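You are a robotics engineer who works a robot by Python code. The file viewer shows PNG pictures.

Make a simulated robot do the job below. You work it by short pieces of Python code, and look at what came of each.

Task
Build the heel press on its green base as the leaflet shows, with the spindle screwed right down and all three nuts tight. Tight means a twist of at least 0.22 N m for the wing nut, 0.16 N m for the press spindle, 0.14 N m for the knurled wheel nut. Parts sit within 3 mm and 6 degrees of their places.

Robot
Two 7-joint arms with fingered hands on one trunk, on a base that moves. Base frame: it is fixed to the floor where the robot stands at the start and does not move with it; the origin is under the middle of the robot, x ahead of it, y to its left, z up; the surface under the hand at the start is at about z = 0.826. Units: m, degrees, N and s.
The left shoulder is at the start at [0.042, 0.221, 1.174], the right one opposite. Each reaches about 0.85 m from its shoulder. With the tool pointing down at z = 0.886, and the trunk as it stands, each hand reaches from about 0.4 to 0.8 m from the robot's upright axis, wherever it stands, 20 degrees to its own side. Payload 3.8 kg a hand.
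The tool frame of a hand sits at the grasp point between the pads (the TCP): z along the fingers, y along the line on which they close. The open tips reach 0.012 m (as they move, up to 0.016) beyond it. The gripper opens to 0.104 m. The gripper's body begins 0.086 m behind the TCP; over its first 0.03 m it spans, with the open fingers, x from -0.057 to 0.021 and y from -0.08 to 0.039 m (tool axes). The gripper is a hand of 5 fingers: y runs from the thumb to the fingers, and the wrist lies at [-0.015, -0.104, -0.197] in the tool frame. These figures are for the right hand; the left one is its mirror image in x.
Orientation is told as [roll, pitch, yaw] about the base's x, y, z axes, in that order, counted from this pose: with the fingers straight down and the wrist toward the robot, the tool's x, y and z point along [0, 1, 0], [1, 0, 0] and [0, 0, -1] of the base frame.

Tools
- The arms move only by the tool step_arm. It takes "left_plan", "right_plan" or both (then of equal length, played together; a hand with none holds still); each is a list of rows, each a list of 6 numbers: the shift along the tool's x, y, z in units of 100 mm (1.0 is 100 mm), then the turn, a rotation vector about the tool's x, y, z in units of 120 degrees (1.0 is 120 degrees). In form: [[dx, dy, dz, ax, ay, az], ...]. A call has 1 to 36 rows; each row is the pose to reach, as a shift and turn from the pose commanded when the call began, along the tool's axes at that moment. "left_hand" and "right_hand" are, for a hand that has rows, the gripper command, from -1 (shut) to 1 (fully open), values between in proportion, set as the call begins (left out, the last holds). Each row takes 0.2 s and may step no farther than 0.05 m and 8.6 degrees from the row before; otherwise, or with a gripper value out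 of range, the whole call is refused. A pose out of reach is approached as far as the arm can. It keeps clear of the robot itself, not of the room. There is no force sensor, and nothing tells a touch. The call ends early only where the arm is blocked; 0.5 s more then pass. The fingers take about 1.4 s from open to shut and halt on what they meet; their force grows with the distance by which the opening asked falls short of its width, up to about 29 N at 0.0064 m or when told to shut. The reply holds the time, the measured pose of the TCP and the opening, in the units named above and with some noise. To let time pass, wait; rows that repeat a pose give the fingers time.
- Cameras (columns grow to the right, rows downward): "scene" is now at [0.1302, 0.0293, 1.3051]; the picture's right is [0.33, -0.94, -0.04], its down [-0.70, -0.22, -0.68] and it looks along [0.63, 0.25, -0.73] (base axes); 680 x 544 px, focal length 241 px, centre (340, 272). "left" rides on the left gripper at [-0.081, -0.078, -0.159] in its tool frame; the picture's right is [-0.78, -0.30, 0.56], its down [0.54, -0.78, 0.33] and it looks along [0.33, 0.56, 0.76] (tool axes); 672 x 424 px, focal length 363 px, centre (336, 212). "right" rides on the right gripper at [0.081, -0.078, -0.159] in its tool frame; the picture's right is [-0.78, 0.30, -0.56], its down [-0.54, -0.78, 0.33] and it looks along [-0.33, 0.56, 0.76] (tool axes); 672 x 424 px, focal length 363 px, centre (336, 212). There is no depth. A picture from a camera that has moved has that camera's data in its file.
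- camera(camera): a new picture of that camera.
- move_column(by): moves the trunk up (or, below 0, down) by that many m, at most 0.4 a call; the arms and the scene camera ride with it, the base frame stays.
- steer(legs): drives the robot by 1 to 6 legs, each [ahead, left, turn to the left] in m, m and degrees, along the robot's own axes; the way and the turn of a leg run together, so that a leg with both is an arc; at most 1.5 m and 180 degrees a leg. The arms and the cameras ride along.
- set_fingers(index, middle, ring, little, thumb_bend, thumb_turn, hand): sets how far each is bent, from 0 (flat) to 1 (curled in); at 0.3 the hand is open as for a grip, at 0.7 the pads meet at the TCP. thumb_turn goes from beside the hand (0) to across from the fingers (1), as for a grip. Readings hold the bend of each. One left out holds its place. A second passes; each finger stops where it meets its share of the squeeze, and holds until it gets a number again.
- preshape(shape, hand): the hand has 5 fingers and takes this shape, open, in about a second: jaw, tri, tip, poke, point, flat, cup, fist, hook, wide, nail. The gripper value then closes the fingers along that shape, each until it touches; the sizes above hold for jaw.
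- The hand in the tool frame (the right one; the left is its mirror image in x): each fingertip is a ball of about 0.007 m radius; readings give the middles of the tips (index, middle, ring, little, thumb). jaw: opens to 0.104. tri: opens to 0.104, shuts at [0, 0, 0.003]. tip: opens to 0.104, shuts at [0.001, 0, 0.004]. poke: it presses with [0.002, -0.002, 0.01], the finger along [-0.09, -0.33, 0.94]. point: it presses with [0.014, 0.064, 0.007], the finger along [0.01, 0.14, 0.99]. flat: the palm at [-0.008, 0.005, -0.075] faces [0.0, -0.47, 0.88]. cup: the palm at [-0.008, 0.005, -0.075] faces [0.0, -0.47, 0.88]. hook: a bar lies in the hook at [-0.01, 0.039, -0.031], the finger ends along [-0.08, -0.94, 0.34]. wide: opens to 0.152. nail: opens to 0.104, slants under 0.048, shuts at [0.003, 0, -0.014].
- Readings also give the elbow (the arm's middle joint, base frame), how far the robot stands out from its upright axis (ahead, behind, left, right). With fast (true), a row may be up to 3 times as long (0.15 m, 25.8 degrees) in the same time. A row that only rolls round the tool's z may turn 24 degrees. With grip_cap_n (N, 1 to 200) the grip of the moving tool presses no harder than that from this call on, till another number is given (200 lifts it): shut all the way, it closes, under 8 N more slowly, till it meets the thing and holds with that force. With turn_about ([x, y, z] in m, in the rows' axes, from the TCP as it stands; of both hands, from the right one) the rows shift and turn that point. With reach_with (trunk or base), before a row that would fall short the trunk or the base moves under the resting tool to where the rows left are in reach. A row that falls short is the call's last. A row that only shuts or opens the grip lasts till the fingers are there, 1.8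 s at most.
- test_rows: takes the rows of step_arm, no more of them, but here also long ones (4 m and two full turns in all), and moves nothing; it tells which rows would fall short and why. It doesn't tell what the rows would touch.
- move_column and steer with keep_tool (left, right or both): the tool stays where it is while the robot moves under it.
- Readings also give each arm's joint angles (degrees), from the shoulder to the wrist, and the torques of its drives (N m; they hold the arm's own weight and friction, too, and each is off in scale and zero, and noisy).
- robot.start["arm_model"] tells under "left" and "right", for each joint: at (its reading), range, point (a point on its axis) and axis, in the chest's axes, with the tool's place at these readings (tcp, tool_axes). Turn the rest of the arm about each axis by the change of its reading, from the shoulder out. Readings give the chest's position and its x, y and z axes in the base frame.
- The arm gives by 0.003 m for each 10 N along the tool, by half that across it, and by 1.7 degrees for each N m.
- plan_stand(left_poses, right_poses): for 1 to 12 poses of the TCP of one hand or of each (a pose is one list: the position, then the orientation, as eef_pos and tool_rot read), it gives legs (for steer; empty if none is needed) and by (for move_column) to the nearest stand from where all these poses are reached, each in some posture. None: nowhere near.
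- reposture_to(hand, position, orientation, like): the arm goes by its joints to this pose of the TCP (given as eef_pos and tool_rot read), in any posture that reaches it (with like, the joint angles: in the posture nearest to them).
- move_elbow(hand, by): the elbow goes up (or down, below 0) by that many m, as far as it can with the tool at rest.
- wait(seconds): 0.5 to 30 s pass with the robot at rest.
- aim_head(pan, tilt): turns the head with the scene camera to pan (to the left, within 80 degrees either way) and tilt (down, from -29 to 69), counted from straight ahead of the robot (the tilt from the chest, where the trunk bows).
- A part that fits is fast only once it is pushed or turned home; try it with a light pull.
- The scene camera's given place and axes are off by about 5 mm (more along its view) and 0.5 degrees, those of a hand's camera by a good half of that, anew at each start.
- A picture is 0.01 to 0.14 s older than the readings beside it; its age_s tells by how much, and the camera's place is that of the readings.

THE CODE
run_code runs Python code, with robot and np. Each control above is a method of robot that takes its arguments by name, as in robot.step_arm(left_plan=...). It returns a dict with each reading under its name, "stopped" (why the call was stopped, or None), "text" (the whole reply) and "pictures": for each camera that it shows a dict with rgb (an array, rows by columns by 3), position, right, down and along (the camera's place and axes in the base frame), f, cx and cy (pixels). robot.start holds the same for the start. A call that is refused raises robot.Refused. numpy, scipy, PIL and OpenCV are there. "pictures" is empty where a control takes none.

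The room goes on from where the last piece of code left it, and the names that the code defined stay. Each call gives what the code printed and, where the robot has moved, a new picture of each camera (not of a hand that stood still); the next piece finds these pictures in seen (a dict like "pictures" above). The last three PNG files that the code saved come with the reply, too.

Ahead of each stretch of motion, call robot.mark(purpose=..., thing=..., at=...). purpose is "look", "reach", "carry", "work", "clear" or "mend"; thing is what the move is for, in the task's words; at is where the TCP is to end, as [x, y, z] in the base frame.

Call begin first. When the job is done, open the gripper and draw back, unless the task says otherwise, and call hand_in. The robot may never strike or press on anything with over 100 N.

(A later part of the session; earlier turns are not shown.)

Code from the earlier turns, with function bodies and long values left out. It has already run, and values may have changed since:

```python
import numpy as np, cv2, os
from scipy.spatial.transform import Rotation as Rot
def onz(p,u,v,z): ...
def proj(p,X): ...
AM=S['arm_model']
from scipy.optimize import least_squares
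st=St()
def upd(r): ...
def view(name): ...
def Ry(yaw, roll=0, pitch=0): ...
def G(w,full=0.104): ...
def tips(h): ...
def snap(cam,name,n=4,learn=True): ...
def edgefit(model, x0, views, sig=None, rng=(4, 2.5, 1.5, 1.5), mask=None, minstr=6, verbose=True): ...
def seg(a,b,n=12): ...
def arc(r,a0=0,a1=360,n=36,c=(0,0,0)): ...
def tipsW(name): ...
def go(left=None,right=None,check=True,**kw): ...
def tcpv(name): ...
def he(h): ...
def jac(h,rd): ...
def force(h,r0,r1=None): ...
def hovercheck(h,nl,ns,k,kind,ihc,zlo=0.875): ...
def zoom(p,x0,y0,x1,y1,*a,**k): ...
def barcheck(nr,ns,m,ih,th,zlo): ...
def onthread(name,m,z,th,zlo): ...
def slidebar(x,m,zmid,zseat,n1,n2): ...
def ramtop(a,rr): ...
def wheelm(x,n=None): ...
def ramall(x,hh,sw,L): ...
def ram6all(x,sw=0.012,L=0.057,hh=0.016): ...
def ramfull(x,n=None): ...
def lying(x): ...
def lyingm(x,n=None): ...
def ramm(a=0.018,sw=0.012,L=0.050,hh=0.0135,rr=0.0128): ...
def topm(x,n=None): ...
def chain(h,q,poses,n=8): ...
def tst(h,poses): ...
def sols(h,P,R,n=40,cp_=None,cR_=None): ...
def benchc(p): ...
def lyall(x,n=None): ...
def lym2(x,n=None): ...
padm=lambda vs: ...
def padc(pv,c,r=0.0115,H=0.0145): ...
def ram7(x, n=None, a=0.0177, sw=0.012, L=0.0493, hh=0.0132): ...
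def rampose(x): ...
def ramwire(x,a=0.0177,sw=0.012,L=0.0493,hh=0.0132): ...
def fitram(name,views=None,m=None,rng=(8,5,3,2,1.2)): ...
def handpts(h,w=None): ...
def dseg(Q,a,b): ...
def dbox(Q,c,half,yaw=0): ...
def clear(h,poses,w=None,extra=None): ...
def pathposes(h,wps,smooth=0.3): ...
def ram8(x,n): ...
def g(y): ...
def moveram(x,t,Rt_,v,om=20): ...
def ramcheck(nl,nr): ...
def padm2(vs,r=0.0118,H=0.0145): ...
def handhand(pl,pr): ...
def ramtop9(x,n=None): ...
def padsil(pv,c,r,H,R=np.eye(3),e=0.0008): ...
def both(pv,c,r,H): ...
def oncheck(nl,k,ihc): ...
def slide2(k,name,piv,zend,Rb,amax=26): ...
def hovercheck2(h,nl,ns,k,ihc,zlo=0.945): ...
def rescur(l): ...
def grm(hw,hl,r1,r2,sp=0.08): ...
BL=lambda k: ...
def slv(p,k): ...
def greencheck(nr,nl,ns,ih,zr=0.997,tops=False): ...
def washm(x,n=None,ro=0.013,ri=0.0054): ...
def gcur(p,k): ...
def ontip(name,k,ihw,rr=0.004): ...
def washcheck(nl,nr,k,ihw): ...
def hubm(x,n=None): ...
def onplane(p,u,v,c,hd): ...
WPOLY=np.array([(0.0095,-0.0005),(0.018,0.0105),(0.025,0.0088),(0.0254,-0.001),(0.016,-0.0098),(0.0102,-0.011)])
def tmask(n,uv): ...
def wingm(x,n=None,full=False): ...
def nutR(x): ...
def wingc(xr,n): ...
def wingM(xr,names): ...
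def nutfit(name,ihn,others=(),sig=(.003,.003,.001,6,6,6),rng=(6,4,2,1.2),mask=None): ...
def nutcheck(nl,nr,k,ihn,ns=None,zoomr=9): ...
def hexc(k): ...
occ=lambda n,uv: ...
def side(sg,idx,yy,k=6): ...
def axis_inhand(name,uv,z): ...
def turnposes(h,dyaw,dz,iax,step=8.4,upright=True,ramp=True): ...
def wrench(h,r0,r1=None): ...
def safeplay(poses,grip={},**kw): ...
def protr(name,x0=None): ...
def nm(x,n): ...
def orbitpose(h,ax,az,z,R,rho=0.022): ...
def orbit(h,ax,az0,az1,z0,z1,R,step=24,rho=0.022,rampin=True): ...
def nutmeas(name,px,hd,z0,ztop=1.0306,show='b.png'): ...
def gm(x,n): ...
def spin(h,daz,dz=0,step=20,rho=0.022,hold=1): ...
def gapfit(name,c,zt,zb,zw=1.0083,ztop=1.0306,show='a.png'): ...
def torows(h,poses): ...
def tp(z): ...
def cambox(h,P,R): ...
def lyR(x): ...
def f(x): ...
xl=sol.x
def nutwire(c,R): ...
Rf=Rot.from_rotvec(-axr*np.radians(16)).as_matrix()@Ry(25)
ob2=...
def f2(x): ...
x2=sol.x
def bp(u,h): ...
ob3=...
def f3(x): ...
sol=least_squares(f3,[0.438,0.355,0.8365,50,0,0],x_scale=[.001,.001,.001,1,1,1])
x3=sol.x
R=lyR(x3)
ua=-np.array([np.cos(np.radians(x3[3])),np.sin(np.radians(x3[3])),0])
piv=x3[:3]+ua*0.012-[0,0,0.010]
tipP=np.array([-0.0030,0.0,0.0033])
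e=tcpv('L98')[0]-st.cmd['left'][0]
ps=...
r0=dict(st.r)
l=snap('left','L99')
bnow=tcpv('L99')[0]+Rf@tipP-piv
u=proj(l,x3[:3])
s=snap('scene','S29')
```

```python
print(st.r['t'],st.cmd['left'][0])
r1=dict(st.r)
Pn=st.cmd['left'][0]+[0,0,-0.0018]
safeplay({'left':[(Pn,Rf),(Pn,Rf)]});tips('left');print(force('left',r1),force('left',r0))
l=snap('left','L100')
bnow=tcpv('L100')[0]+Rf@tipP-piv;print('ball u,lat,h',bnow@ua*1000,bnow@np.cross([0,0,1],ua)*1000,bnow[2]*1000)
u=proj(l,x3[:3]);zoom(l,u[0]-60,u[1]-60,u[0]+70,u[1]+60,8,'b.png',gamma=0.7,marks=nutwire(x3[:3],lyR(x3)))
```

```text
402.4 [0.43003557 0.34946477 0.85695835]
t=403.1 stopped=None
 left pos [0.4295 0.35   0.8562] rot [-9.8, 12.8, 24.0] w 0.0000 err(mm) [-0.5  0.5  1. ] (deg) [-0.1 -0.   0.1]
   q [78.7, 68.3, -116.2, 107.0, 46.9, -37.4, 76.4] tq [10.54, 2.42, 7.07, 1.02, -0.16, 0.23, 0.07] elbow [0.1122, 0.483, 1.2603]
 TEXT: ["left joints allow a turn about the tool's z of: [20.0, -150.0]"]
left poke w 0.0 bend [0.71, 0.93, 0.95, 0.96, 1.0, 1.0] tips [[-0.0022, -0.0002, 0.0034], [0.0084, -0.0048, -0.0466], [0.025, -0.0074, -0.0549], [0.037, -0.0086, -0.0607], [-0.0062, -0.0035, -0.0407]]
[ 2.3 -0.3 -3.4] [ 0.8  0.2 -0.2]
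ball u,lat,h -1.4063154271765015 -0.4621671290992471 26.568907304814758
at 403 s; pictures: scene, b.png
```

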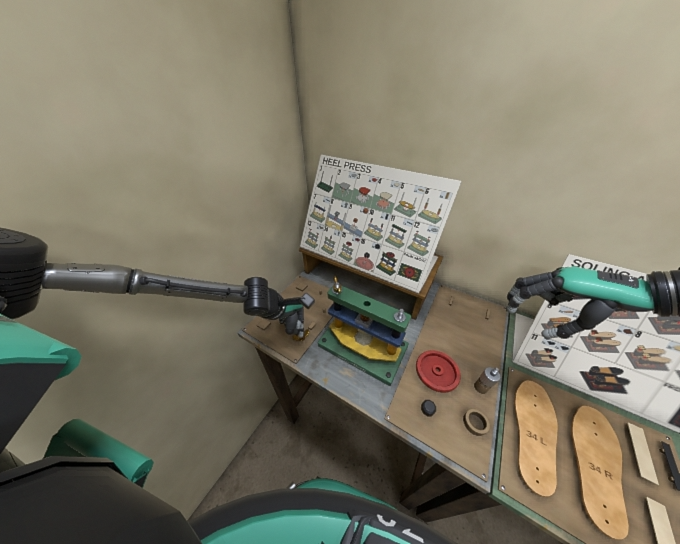

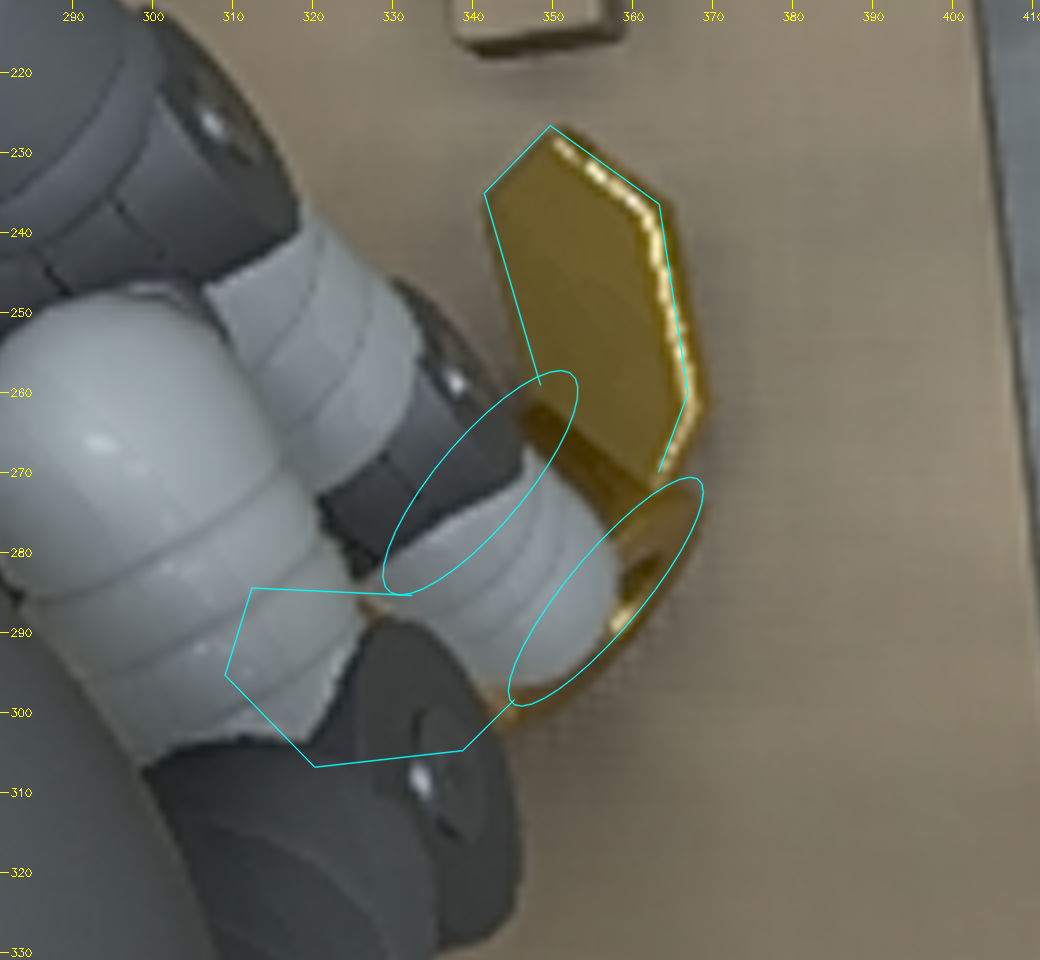

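```python
def relmove(n0,n1,pts,rot=True):
    a,b=view(n0),view(n1);g=lambda p:np.clip(np.asarray(p['rgb'],np.float32).mean(2),0,255).astype(np.uint8)
    uv=np.array([p[:2] for p in pts],np.float32);X=np.array([onz(a,*p) for p in pts])
    uv1,ok,_=cv2.calcOpticalFlowPyrLK(g(a),g(b),uv,proj(b,X).astype(np.float32),winSize=(15,15),maxLevel=1,criteria=(3,60,0.001),flags=cv2.OPTFLOW_USE_INITIAL_FLOW)
    def f(x):
        Rr=Rot.from_rotvec(x[3:]).as_matrix();c=dict(a);T=tcpv(n0)[0];c['position']=T+Rr@(a['position']-T)+x[:3]
        for k in('right','down','along'): c[k]=Rr@a[k]
        return np.r_[(proj(c,X)-uv1).ravel()/0.15,x[3:]/0.004]
    s_=least_squares(f,np.zeros(6),x_scale=1e-3,loss='soft_l1');print(n0,n1,'TCP moved mm',np.round(s_.x[:3]*1000,2),'res',np.round(np.abs(s_.fun[:-3]).mean()*0.15,2));return s_.x
pts=[(265,42,0.839),(334,21,0.841),(264,116,0.838),(338,97,0.841),(156,61,0.8275),(409,393,0.8275),(464,225,0.849),(340,216,0.835),(354,177,0.835),(171,104,0.8335),(200,65,0.8335),(441,256,0.845),(600,187,0.885),(446,152,0.885)]
relmove('L99','L100',pts);
```

```text
L99 L100 TCP moved mm [ 0.26  0.04 -1.03] res 0.19
at 403 s; pictures: none, as the robot has not moved
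```

```python
Pb=st.cmd['left'][0].copy()
path=[(0,-0.7),(1.5,-0.7),(3.5,-0.6),(5.8,-0.6),(8.2,-0.8),(10.6,-1.3),(13.2,-2.0),(15.9,-3.1),(18.5,-4.1),(21,-5.0),(24,-5.3),(28,-4.8),(32,-3.5),(34,0),(34,5)]
ps=[(Pb+ua*a/1000+[0,0,b/1000],Rf) for a,b in path]
r1=dict(st.r)
safeplay({'left':ps});print(force('left',r1))
l=snap('left','L101');s=snap('scene','S30')
u=proj(l,piv+ua*0.01+[0,0,0.012]);zoom(l,u[0]-70,u[1]-70,u[0]+70,u[1]+70,7,'b.png',gamma=0.7)
zoom(s,275,310,325,355,20,'a.png',gamma=0.8)
```

```text
t=406.5 stopped=None
 left pos [0.4068 0.3249 0.8603] rot [-9.8, 12.8, 24.0] w 0.0000 err(mm) [-1.3  1.4  0.1] (deg) [-0.1 -0.   0.1]
   q [76.6, 70.6, -115.0, 113.9, 40.7, -41.1, 82.2] tq [10.55, 3.27, 7.11, 1.47, -0.15, 0.35, 0.01] elbow [0.0998, 0.4822, 1.2564]
 TEXT: ["left joints allow a turn about the tool's z of: [20.0, -130.0]"]
[ 1.2  0.1 -2.1]
at 406 s; pictures: scene, left, b.png, a.png
```

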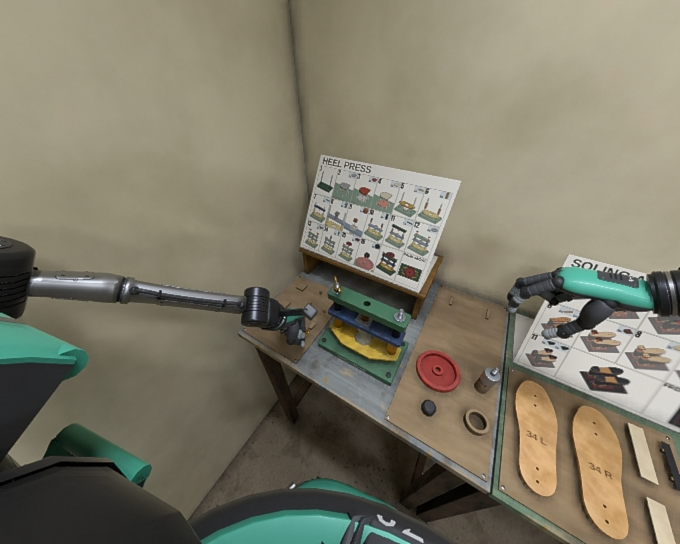

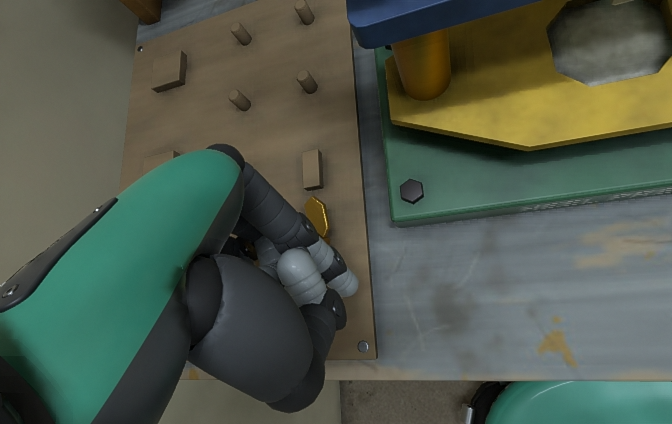

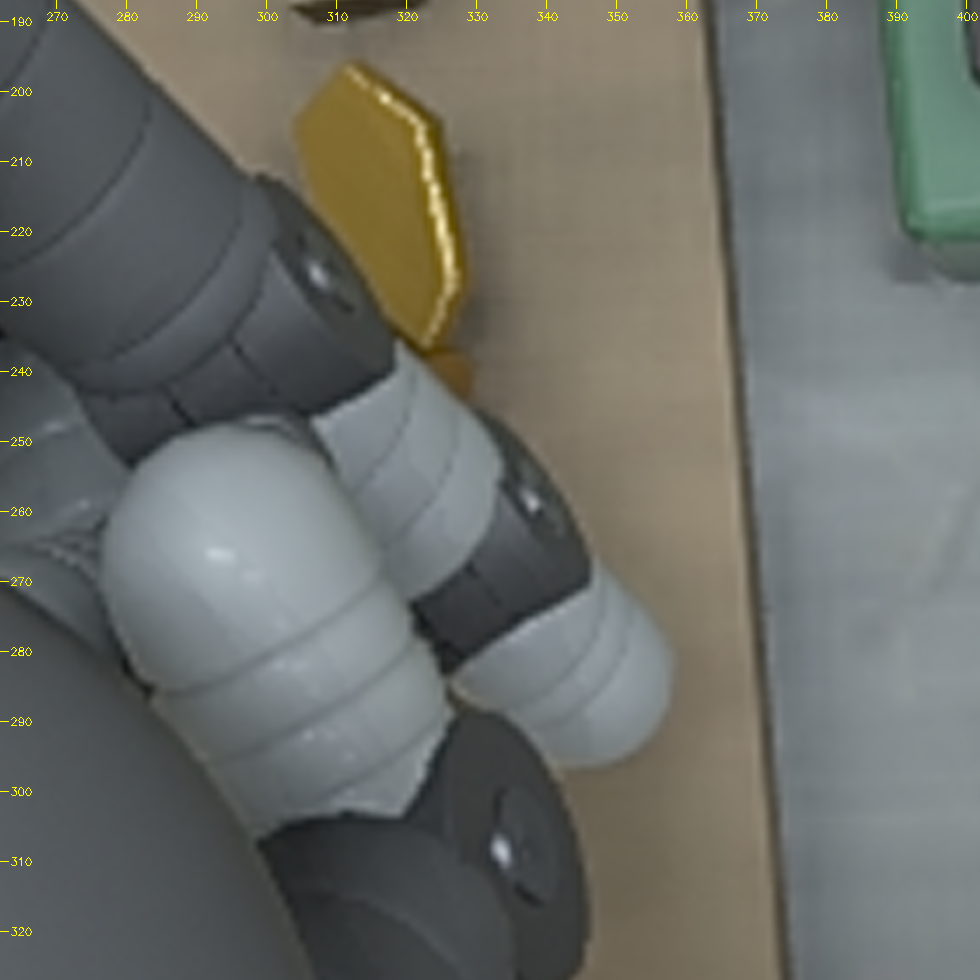

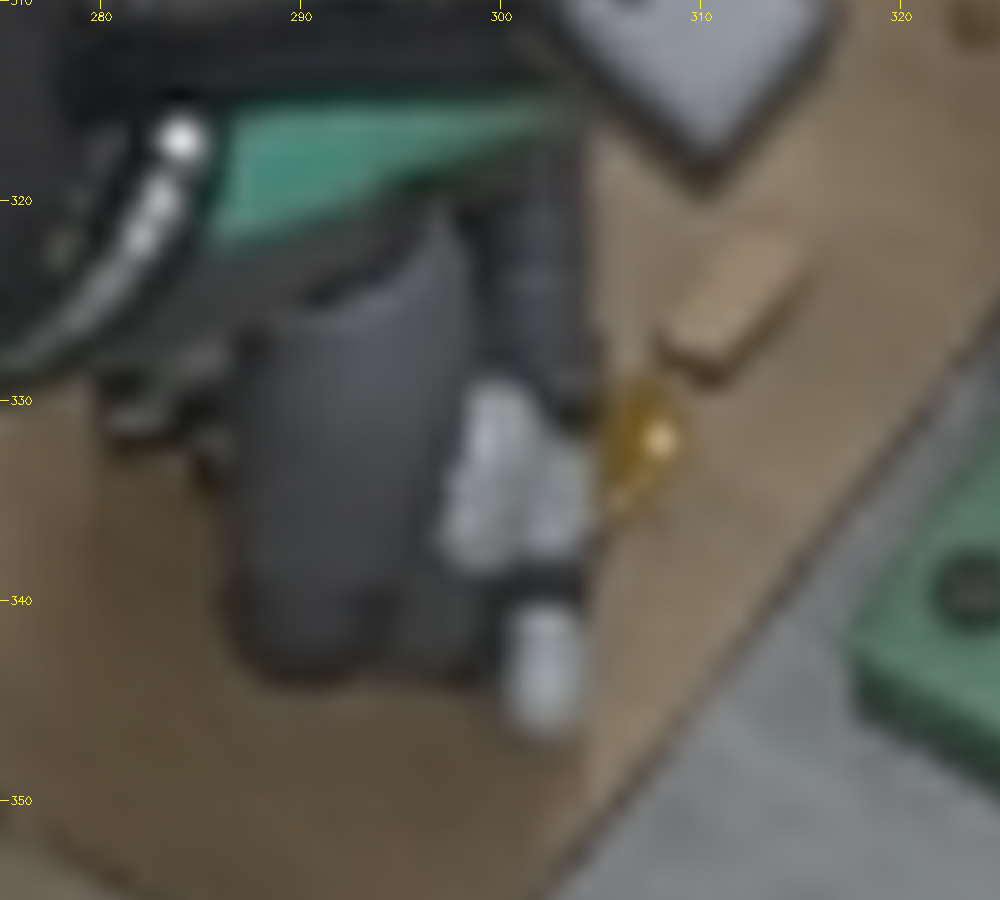

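```python
P_,R_,J=jac('left',st.r);print('torque per N up',np.round(-J[:,2],3))
l=view('L101');u=proj(l,x3[:3]);zoom(l,u[0]-60,u[1]-60,u[0]+70,u[1]+60,8,'a.png',gamma=0.7,marks=nutwire(x3[:3],lyR(x3)))
path=[(27,5),(16,5),(6,5),(0,4),(-1,1.5),(-1,-0.8),(-1,-2.5),(-1,-2.5)]
ps=[(Pb+ua*a/1000+[0,0,b/1000],Rf) for a,b in path]
r1=dict(st.r)
safeplay({'left':ps});print(force('left',r1));tips('left')
l=snap('left','L102')
relmove('L99','L102',pts)
u=proj(l,x3[:3]);zoom(l,u[0]-60,u[1]-60,u[0]+70,u[1]+60,8,'b.png',gamma=0.7,marks=nutwire(x3[:3],lyR(x3)))
```

```text
torque per N up [-0.372 -0.009 -0.34  -0.106  0.023 -0.057 -0.012]
t=408.5 stopped=None
 left pos [0.4316 0.3512 0.855 ] rot [-9.8, 12.7, 23.9] w 0.0000 err(mm) [0.9 1.  2.3] (deg) [-0.  -0.1  0. ]
   q [79.9, 67.9, -117.6, 106.6, 47.1, -36.7, 76.7] tq [9.09, 2.3, 5.6, 0.41, -0.07, -0.05, -0.05] elbow [0.1182, 0.479, 1.2597]
 TEXT: ["left joints allow a turn about the tool's z of: [20.0, -150.0]"]
[-1.1 -0.4  6. ]
left poke w 0.0 bend [0.72, 0.93, 0.95, 0.96, 1.0, 1.0] tips [[-0.0027, -0.0019, 0.002], [0.0084, -0.0048, -0.0466], [0.025, -0.0074, -0.0549], [0.037, -0.0086, -0.0607], [-0.0062, -0.0035, -0.0407]]
L99 L102 TCP moved mm [ 2.1   1.07 -2.13] res 0.13
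at 408 s; pictures: scene, left, a.png, b.png
```

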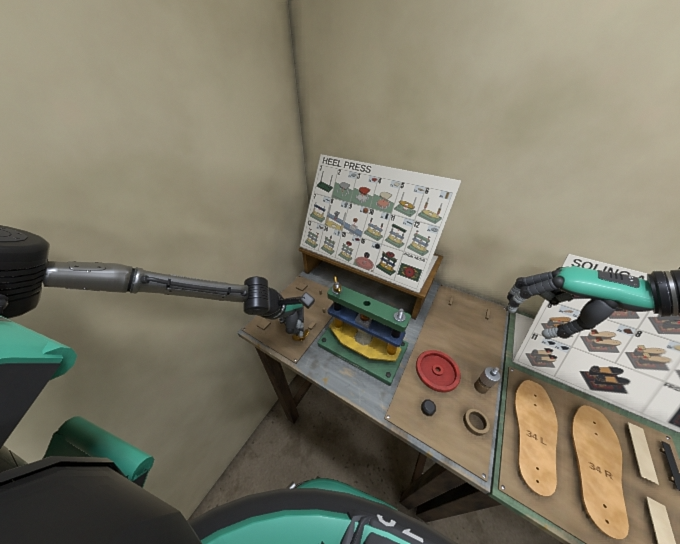

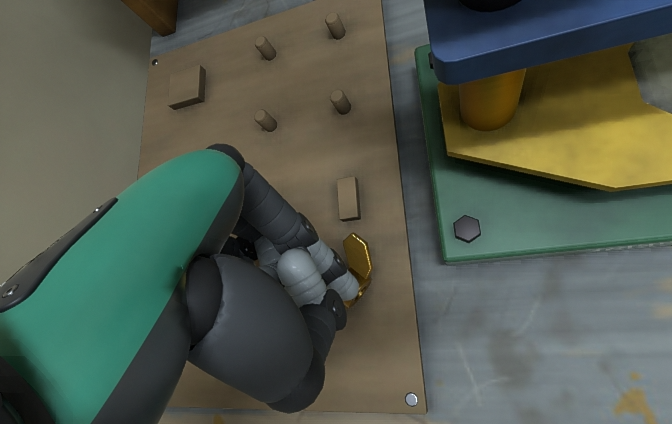

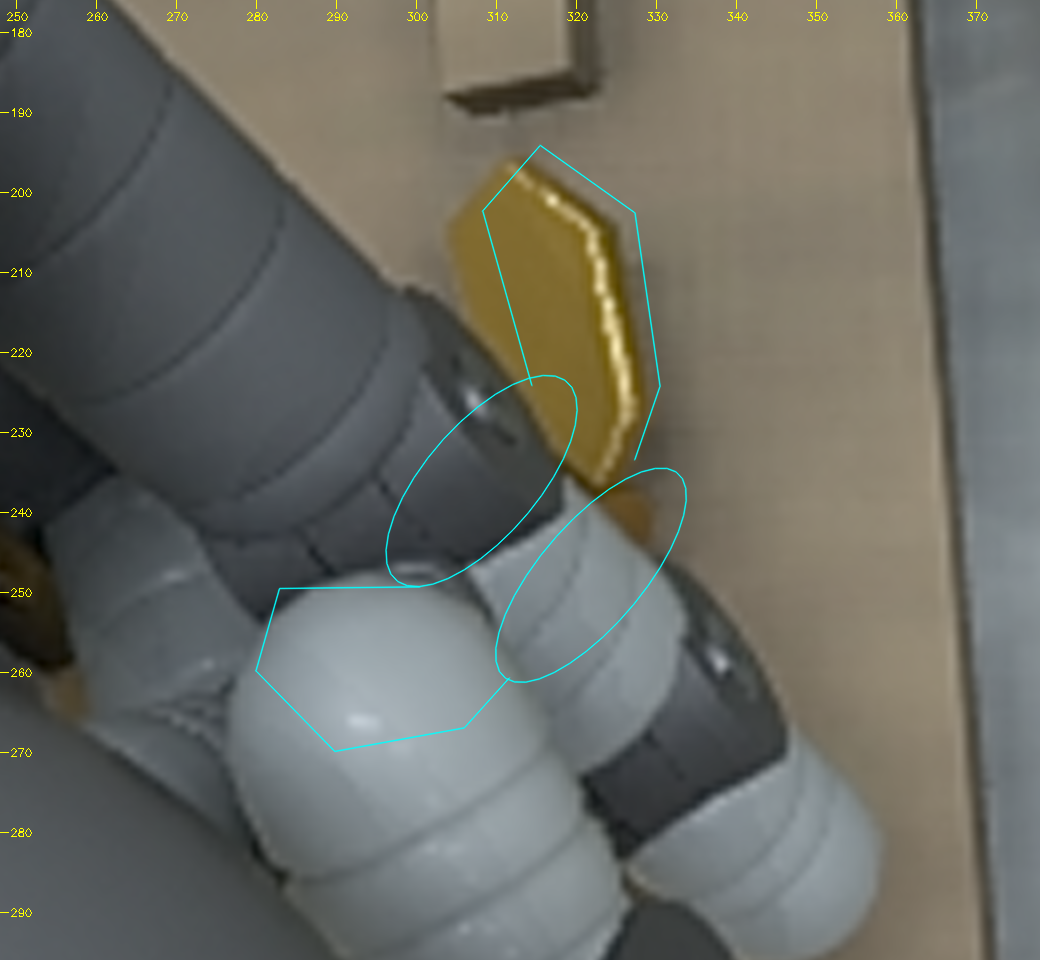

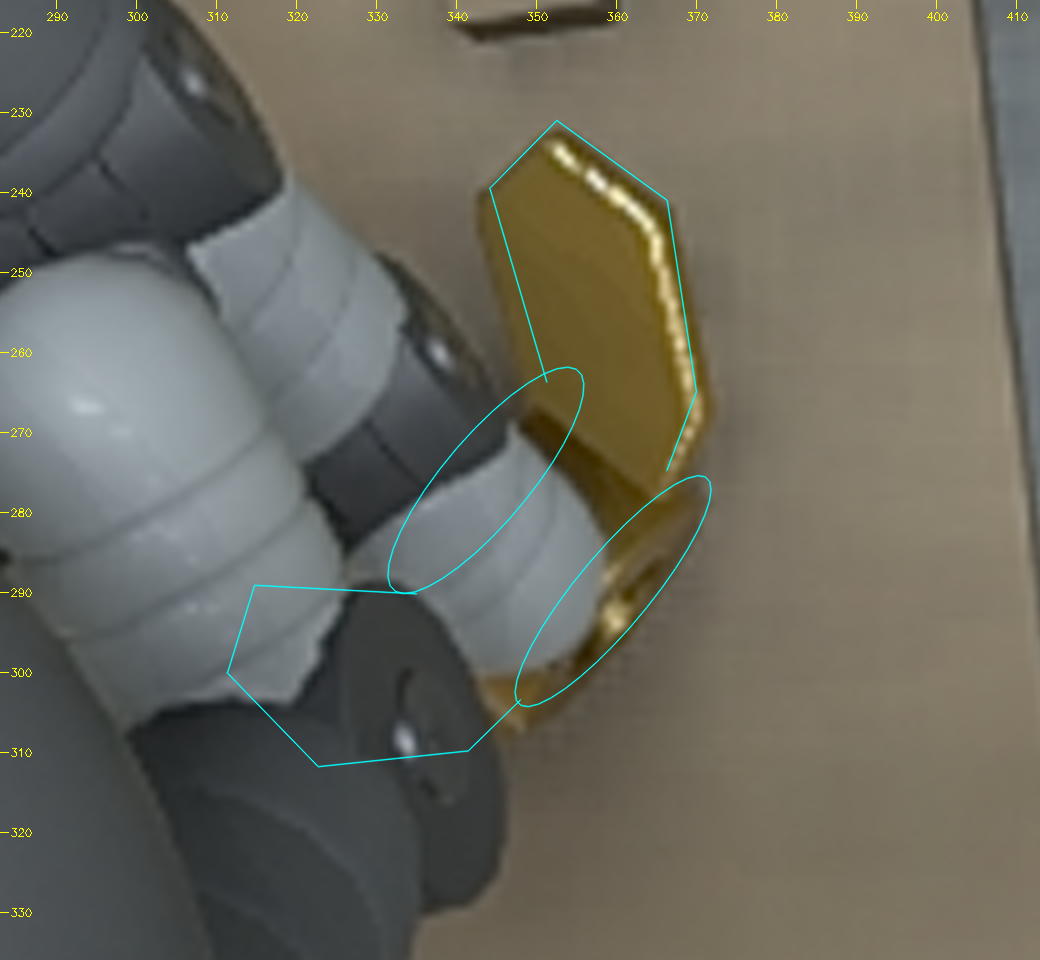

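```python
Pb2=st.cmd['left'][0].copy()
path=[(1,0.3),(3,0.7),(5.4,1.0),(8.2,0.9),(10.9,0.6),(13.6,0.1),(16.4,-0.5),(19,-1.3),(21.7,-2.0),(25,-2.5),(29,-2.3),(33,-1.0),(35,3),(35,9)]
ps=[(Pb2+ua*a/1000+[0,0,b/1000],Rf) for a,b in path]
r1=dict(st.r)
safeplay({'left':ps});print(force('left',r1))
l=snap('left','L103');s=snap('scene','S31')
u=proj(l,piv+ua*0.01+[0,0,0.012]);zoom(l,u[0]-70,u[1]-70,u[0]+70,u[1]+70,7,'b.png',gamma=0.7)
zoom(s,275,310,325,355,20,'a.png',gamma=0.8)
```

```text
t=411.7 stopped=None
 left pos [0.4081 0.3245 0.8615] rot [-9.8, 12.9, 24.1] w 0.0000 err(mm) [-0.   1.  -0.2] (deg) [-0.1  0.1  0.2]
   q [78.0, 70.5, -116.3, 114.1, 40.8, -41.0, 82.5] tq [10.5, 1.98, 7.4, 1.05, -0.21, 0.23, 0.04] elbow [0.0989, 0.4836, 1.2556]
 TEXT: ["left joints allow a turn about the tool's z of: [20.0, -130.0]"]
[-0.5  0.3 -4. ]
at 412 s; pictures: scene, left, b.png, a.png
```

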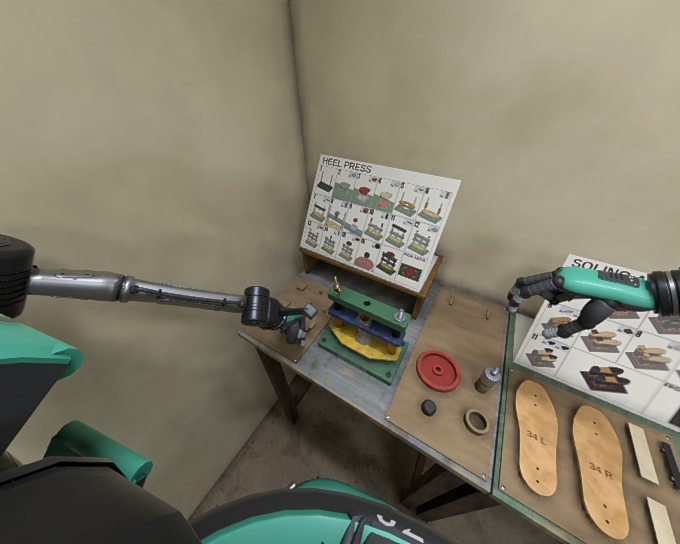

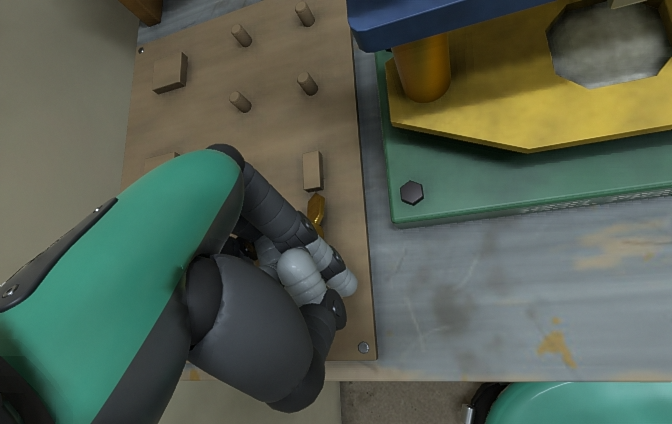

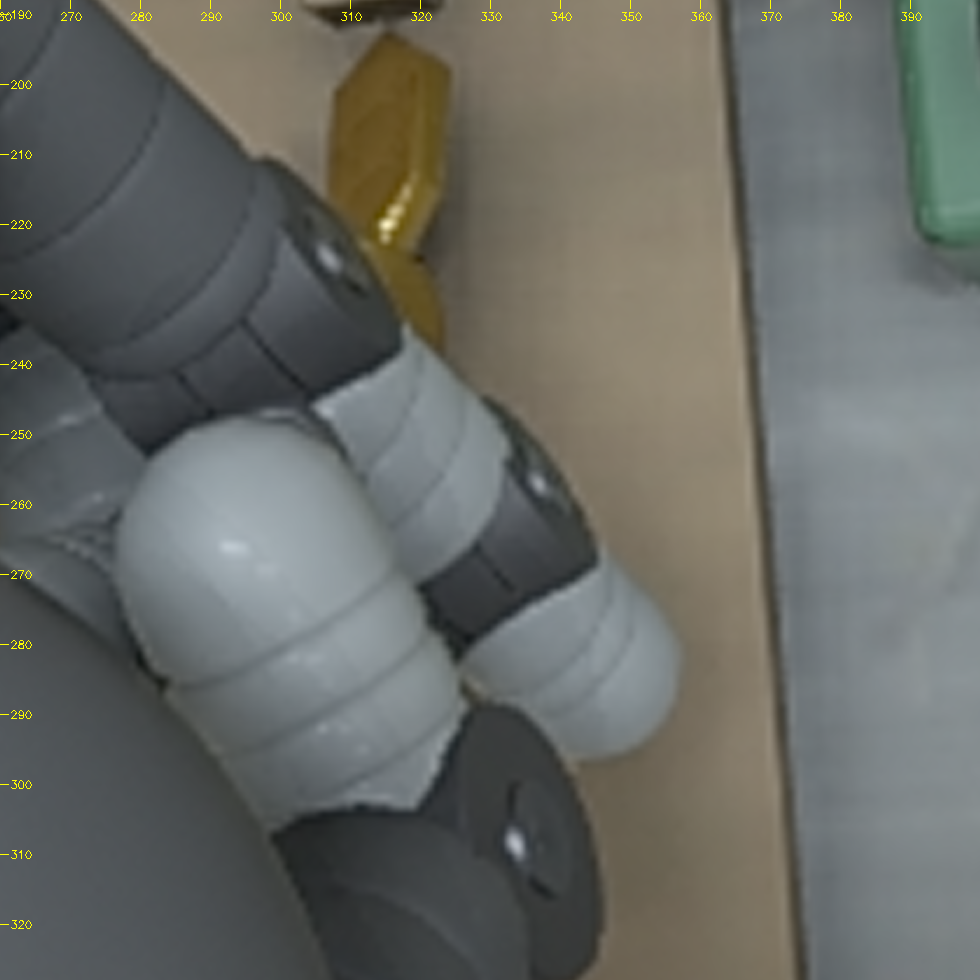

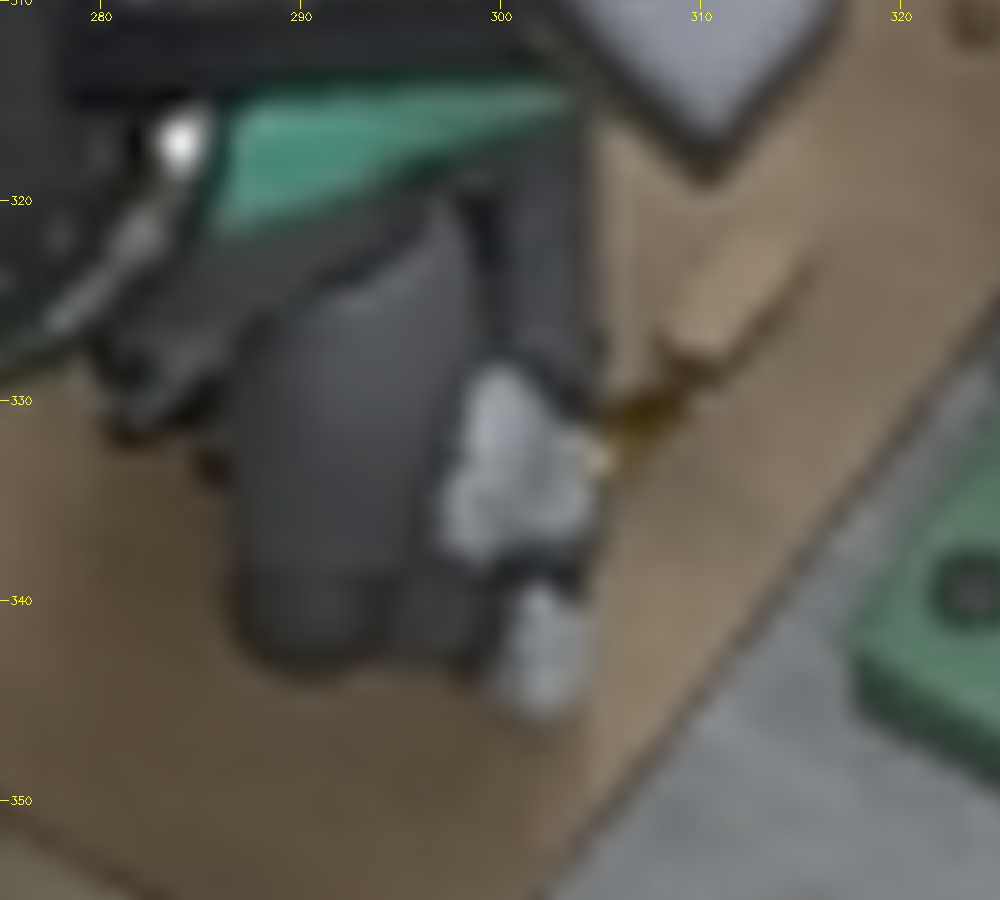

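```python
Ph=np.array([0.425,0.368,0.888]);Rh=Ry(35)
wp=[(st.cmd['left'][0]+[0,0,0.018],None,0.06),(Ph,Rh,0.08)]
ps=pathposes('left',wp);clear('left',ps,0.0)
go(left=wp)
upd(robot.preshape(shape='tip',hand='left'));tips('left')
l=snap('left','L104');s=snap('scene','S32')
u=proj(l,np.array([0.438,0.355,0.838]));zoom(l,u[0]-70,u[1]-70,u[0]+70,u[1]+70,7,'b.png',gamma=0.7)
zoom(s,275,310,325,355,20,'a.png',gamma=0.8)
```

```text
left clear mm (row,pt) {'postL': (68, 6, 28), 'postR': (145, 6, 28), 'blue': (52, 0, 4), 'shelf': (191, 6, 4), 'leaflet': (163, 0, 4), 'green': (59, 1, 5), 'yellow': (59, 0, 2), 'base': (31, 0, 0)}
t=413.6 stopped=None
 left pos [0.4258 0.3699 0.8884] rot [0.0, -0.1, 34.9] w 0.0000 err(mm) [0.8 1.9 0.4] (deg) [ 0.1 -0.1 -0.1]
   q [76.6, 70.5, -113.3, 118.4, 22.5, -58.5, 98.2] tq [9.9, 2.62, 6.88, 0.89, -0.45, 0.0, 0.05] elbow [0.1009, 0.4834, 1.2529]
 TEXT: ["left joints allow a turn about the tool's z of: [40.0, -110.0]"]
left tip w 0.0942 bend [0.31, 0.93, 0.95, 0.96, 0.33, 0.97] tips [[-0.0005, 0.0578, 0.0016], [0.0084, -0.0048, -0.0466], [0.025, -0.0074, -0.0549], [0.0367, -0.0082, -0.0626], [-0.0006, -0.0553, 0.0032]]
at 415 s; pictures: scene, left, b.png, a.png
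```

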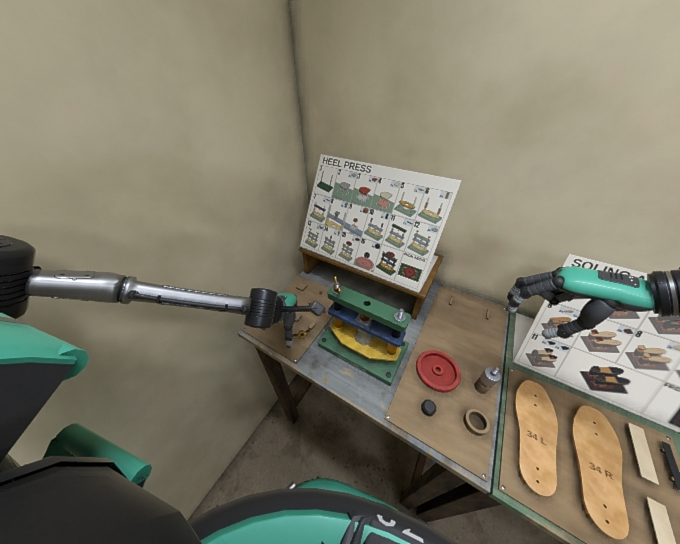

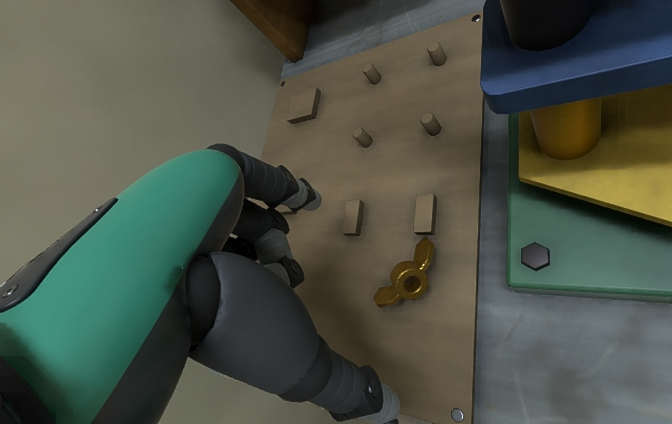

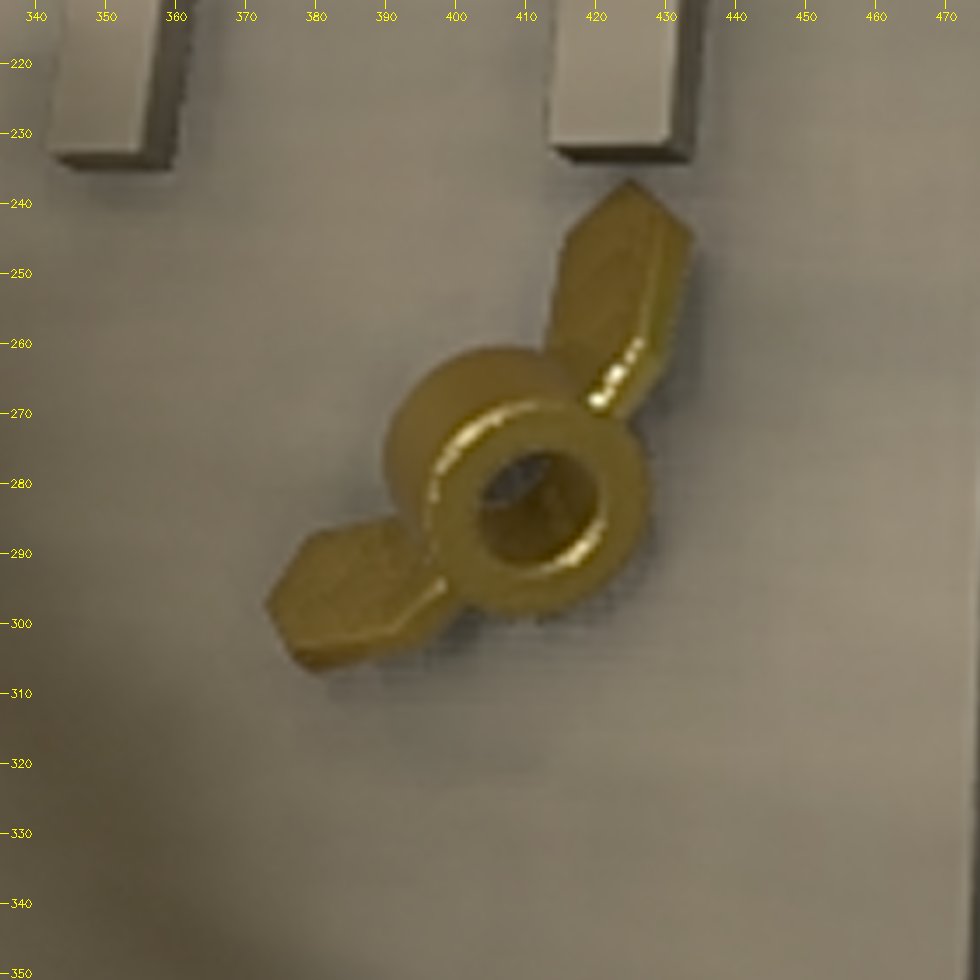

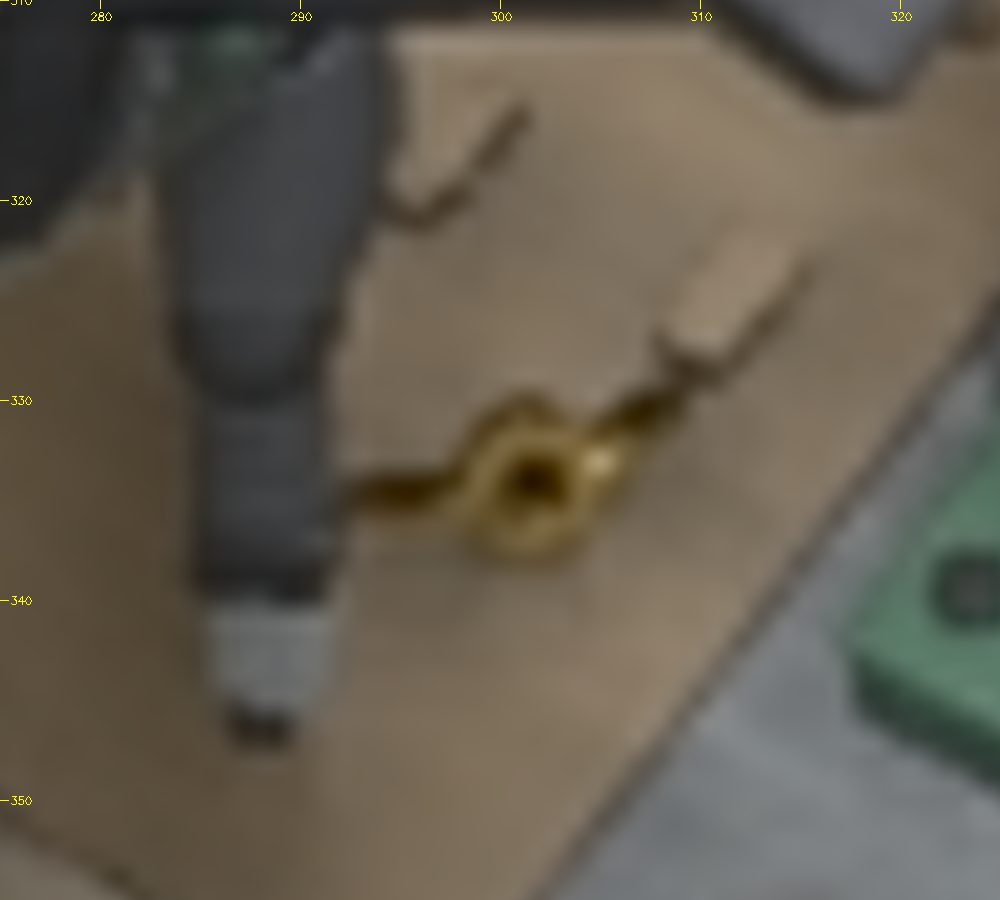

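```python
l=view('L104')
def invM(xr,names):
    R=lyR(xr);cs={}
    for n in names:
        cam=R.T@(view(n)['position']-np.array(xr[:3]));sy=np.sign(cam[1]);c=[arc(0.0053,n=30,c=(0,0,-0.012))]
        a0=0 if sy>0 else 180
        c+=[arc(0.0099,a0+200,a0+340,18,c=(0,0,-0.012)),arc(0.0099,a0+30,a0+150,18)]
        for sg in (1,-1):
            for i,k in ((0,8),(1,6),(2,6),(3,8)):
                a,b=WPOLY[i],WPOLY[i+1];d=(b-a)/np.linalg.norm(b-a)*0.001
                nrm=np.array([-sg*d[1],0,d[0]]);m_=np.array([sg*(a[0]+b[0])/2,0,(a[1]+b[1])/2]);vis=nrm@(cam-m_)>0
                yy=-sy*0.0017 if vis else sy*0.0017
                c.append(seg([sg*(a+d)[0],yy,(a+d)[1]],[sg*(b-d)[0],yy,(b-d)[1]],k))
        cs[n]=c
    return lambda x,n:[q@lyR(x).T+np.array(x[:3]) for q in cs[n]]
cb_=onz(l,411.8,283.8,0.8265+0.0153);hd=60
x0=np.array([*(cb_+0.012*np.array([np.cos(np.radians(hd))*.788,np.sin(np.radians(hd))*.788,-.616])),hd,0,38])
if lyR(x0)[2,2]>0: x0[5]=-38
print(x0,np.round(lyR(x0),2))
m=invM(x0,['L104']);x4=edgefit(m,x0,{'L104':l},sig=(.003,.003,.001,8,2,4),rng=(5,3,2,1.2),minstr=3)
R4=lyR(x4);print(np.round(R4,2))
for sg in (1,-1): print(np.round(x4[:3]+R4@[sg*0.0252,0,0.002],4),np.round(x4[:3]+R4@[sg*0.018,0,0.0105],4))
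u=proj(l,x4[:3]);zoom(l,u[0]-55,u[1]-55,u[0]+55,u[1]+55,9,'b.png',gamma=0.7,marks=m(x4,'L104'))
print([np.round(onz(l,*uv,0.835),4) for uv in [(413.3,231.5),(430.3,230.7)]],tcpv('L104')[0]-st.cmd['left'][0])
```

```text
[  0.4412149    0.35748974   0.834408    60.           0.
 -38.        ] [[ 0.87 -0.31  0.39]
 [-0.5  -0.53  0.68]
 [ 0.   -0.79 -0.62]]
fit [  0.4425   0.3585   0.8338  55.6259   0.391  -31.7368] n {'L104': 118} med 0.29
[[ 0.83 -0.3   0.48]
 [-0.56 -0.43  0.7 ]
 [-0.01 -0.85 -0.53]]
[0.4642 0.3456 0.8325] [0.4624 0.3557 0.8281]
[0.4226 0.3741 0.8329] [0.4326 0.376  0.8284]
[array([0.4701, 0.3565, 0.835 ]), array([0.4711, 0.3454, 0.835 ])] [ 0.0005474   0.00102469 -0.00026593]
at 415 s; pictures: b.png
```

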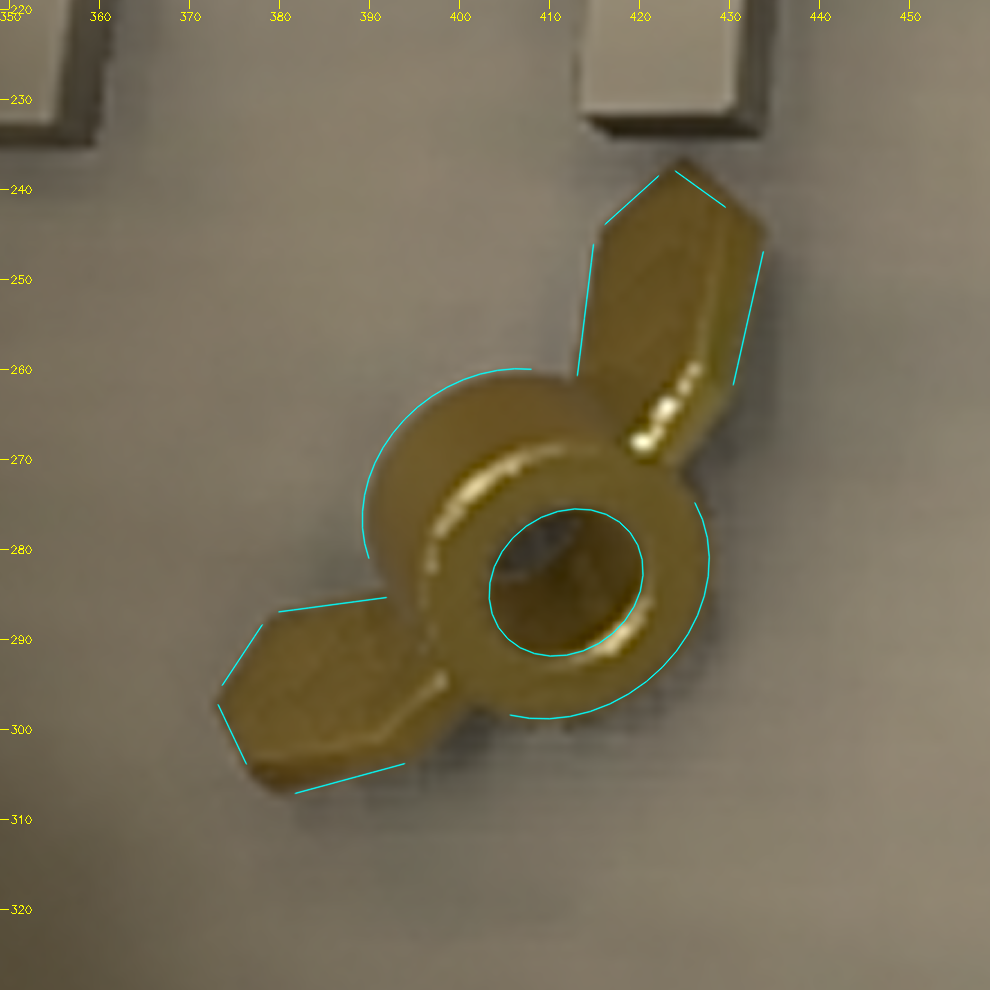

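```python
cp=np.array(st.r['chest position']);cRm=np.array(st.r['chest axes']).T
def rollR(yaw,phi): return Ry(yaw)@Rot.from_rotvec([0,np.radians(phi),0]).as_matrix()   # +phi leans the hand toward the index side
Cn=np.array([0.432,0.362,0.8335]);bc=np.array([0,0,0.004])
for yaw in (-34,-10,-60):
    print('yaw',yaw)
    poses=[st.cmd['left'],(Cn+[0,0,0.04],rollR(yaw,-25))]+[(Cn+[0,0,0.0 if p<0 else 0.014]-rollR(yaw,p)@bc,rollR(yaw,p)) for p in (-25,0,25,50,75)]
    chain('left',np.array(st.r['left_joint angles']),poses,n=8)
    P_,R_=poses[-1];print('cam',np.round(cambox('left',P_,R_).mean(0),3),'wrist',np.round(P_+R_@[0.015,-0.104,-0.197],3))
print(AM['left']['range'])
```

```text
yaw -34
[0.432 0.362 0.874] [ 64.  64. -96.  76. 139. -49. -59.] e 0.0000 a 0.00 elbow [0.124 0.472 1.224]
[0.433 0.363 0.837] [ 60.  59. -95.  69. 142. -49. -65.] e 0.0000 a 0.00 elbow [0.138 0.462 1.205]
[0.432 0.362 0.852] [  70.   71. -108.   97.  106.  -21.  -41.] e 0.0000 a 0.00 elbow [0.095 0.483 1.246]
[0.431 0.361 0.851] [ 49.  74. -90. 112.  12. -25.  28.] e 0.0000 a 0.00 elbow [0.063 0.481 1.225]
[0.43  0.359 0.85 ] [ 35.  68. -87. 114. -32. -47.  46.] e 0.0000 a 0.00 elbow [0.062 0.468 1.187]
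[0.43  0.359 0.849] [ 28.  58. -91. 103. -58. -67.  46.] e 0.0000 a 0.00 elbow [0.076 0.441 1.138]
cam [0.251 0.254 0.807] wrist [0.239 0.262 0.914]
yaw -10
[0.432 0.362 0.874] [ 63.  73. -99.  92. 134. -26. -38.] e 0.0000 a 0.00 elbow [0.08  0.483 1.241]
[0.432 0.364 0.837] [ 57.  69. -96.  85. 140. -25. -47.] e 0.0000 a 0.00 elbow [0.093 0.477 1.22 ]
[0.432 0.362 0.852] [  66.   73. -105.  106.   43.  -21.   37.] e 0.0000 a 0.00 elbow [0.081 0.484 1.243]
[0.432 0.36  0.851] [  57.   68. -100.  114.    4.  -49.   56.] e 0.0000 a 0.00 elbow [0.097 0.476 1.217]
[0.431 0.359 0.85 ] [  53.   56. -104.  111.  -15.  -76.   55.] e 0.0000 a 0.00 elbow [0.136 0.451 1.175]
[0.431 0.358 0.849] [  48.   42. -110.   98.  -29.  -95.   49.] e 0.0000 a 0.00 elbow [0.171 0.407 1.13 ]
cam [0.31  0.19  0.807] wrist [0.297 0.193 0.914]
yaw -60
[0.432 0.362 0.874] [ 67.  51. -96.  59. 136. -72. -77.] e 0.0000 a 0.00 elbow [0.183 0.445 1.209]
[0.433 0.363 0.837] [ 63.  45. -96.  50. 137. -72. -82.] e 0.0000 a 0.00 elbow [0.198 0.428 1.188]
[0.432 0.362 0.852] [ 64.  65. -97.  86. 124. -42. -81.] e 0.0000 a 0.00 elbow [0.117 0.475 1.228]
[0.431 0.361 0.851] [  62.   75. -103.  103.  103.  -11.  -77.] e 0.0000 a 0.00 elbow [0.07  0.485 1.242]
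[0.429 0.36  0.85 ] [-15.  64. -26. 108.  21.  -4. -35.] e 0.0000 a 0.00 elbow [-0.023  0.441  1.155]
[0.429 0.36  0.849] [-27.  38. -10. 100.   3.  15. -56.] e 0.0000 a 0.00 elbow [-0.07   0.347  1.079]
cam [0.222 0.345 0.807] wrist [0.215 0.357 0.914]
[[-66.0, 170.0], [-23.0, 147.0], [-147.0, 147.0], [2.0, 144.0], [-164.0, 164.0], [-115.0, 115.0], [-172.0, 172.0]]
at 415 s; pictures: none, as the robot has not moved
```

```python
hd=55.6;zt=np.array([np.cos(np.radians(hd)),np.sin(np.radians(hd)),0]);wa=np.array([zt[1],-zt[0],0])
Rq=rollR(hd-90,-22);idx=np.array([0,0.0365,0.0045])
Hc=np.array([x4[0],x4[1],0.8265])
def ip(s_,h_,lat=0): return Hc+zt*s_+wa*lat+[0,0,h_]-Rq@idx
wp=[(ip(0.02,0.05),Rq,0.08,36),(ip(0.019,0.0175),Rq,0.04)]
ps=pathposes('left',wp);print(len(ps));clear('left',ps,0.059)
go(left=wp,gl=G(0.059))
tips('left')
l=snap('left','L105')
m=invM(x4,['L105']);x5=edgefit(m,x4,{'L105':l},sig=(.003,.003,.001,3,2,3),rng=(5,3,2,1.2),minstr=3,mask=tmask)
T=tipsW('L105')[0]-np.array([x5[0],x5[1],x5[2]-0.0075]);print('index s,lat,h',T@zt*1000,T@wa*1000,T[2]*1000,tcpv('L105')[0]-st.cmd['left'][0])
u=proj(l,x5[:3]);zoom(l,u[0]-65,u[1]-65,u[0]+65,u[1]+65,8,'b.png',gamma=0.7,marks=m(x5,'L105')+[tipsW('L105')[0]])
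```

```text
16
left clear mm (row,pt) {'postL': (72, 0, 28), 'postR': (151, 0, 28), 'blue': (76, 9, 2), 'shelf': (155, 11, 19), 'leaflet': (126, 13, 19), 'green': (65, 0, 28), 'yellow': (73, 15, 2), 'base': (62, 15, 0)}
t=418.3 stopped=None
 left pos [0.4243 0.3978 0.8472] rot [-22.0, 0.1, -34.5] w 0.0590 err(mm) [ 0.2  1.6 -1. ] (deg) [ 0.1  0.1 -0.1]
   q [64.6, 62.8, -101.0, 70.0, 144.6, -49.3, -69.1] tq [11.93, 4.52, 6.51, -0.4, 0.67, -0.11, 0.02] elbow [0.1321, 0.4714, 1.221]
 TEXT: ["left joints allow a turn about the tool's z of: [50.0, -30.0]"]
left tip w 0.059 bend [0.47, 0.93, 0.95, 0.96, 0.47, 1.0] tips [[0.0002, 0.0359, 0.0037], [0.0084, -0.0048, -0.0466], [0.025, -0.0074, -0.0549], [0.0368, -0.0081, -0.0612], [-0.0005, -0.0386, 0.0033]]
fit [  0.4426   0.3592   0.8353  55.4303   1.2186 -30.5247] n {'L105': 121} med 0.25
index s,lat,h 19.371425919948592 -1.2192376315474454 16.583562381435545 [-0.00039809  0.0010311  -0.00027669]
at 418 s; pictures: scene, left, b.png
```

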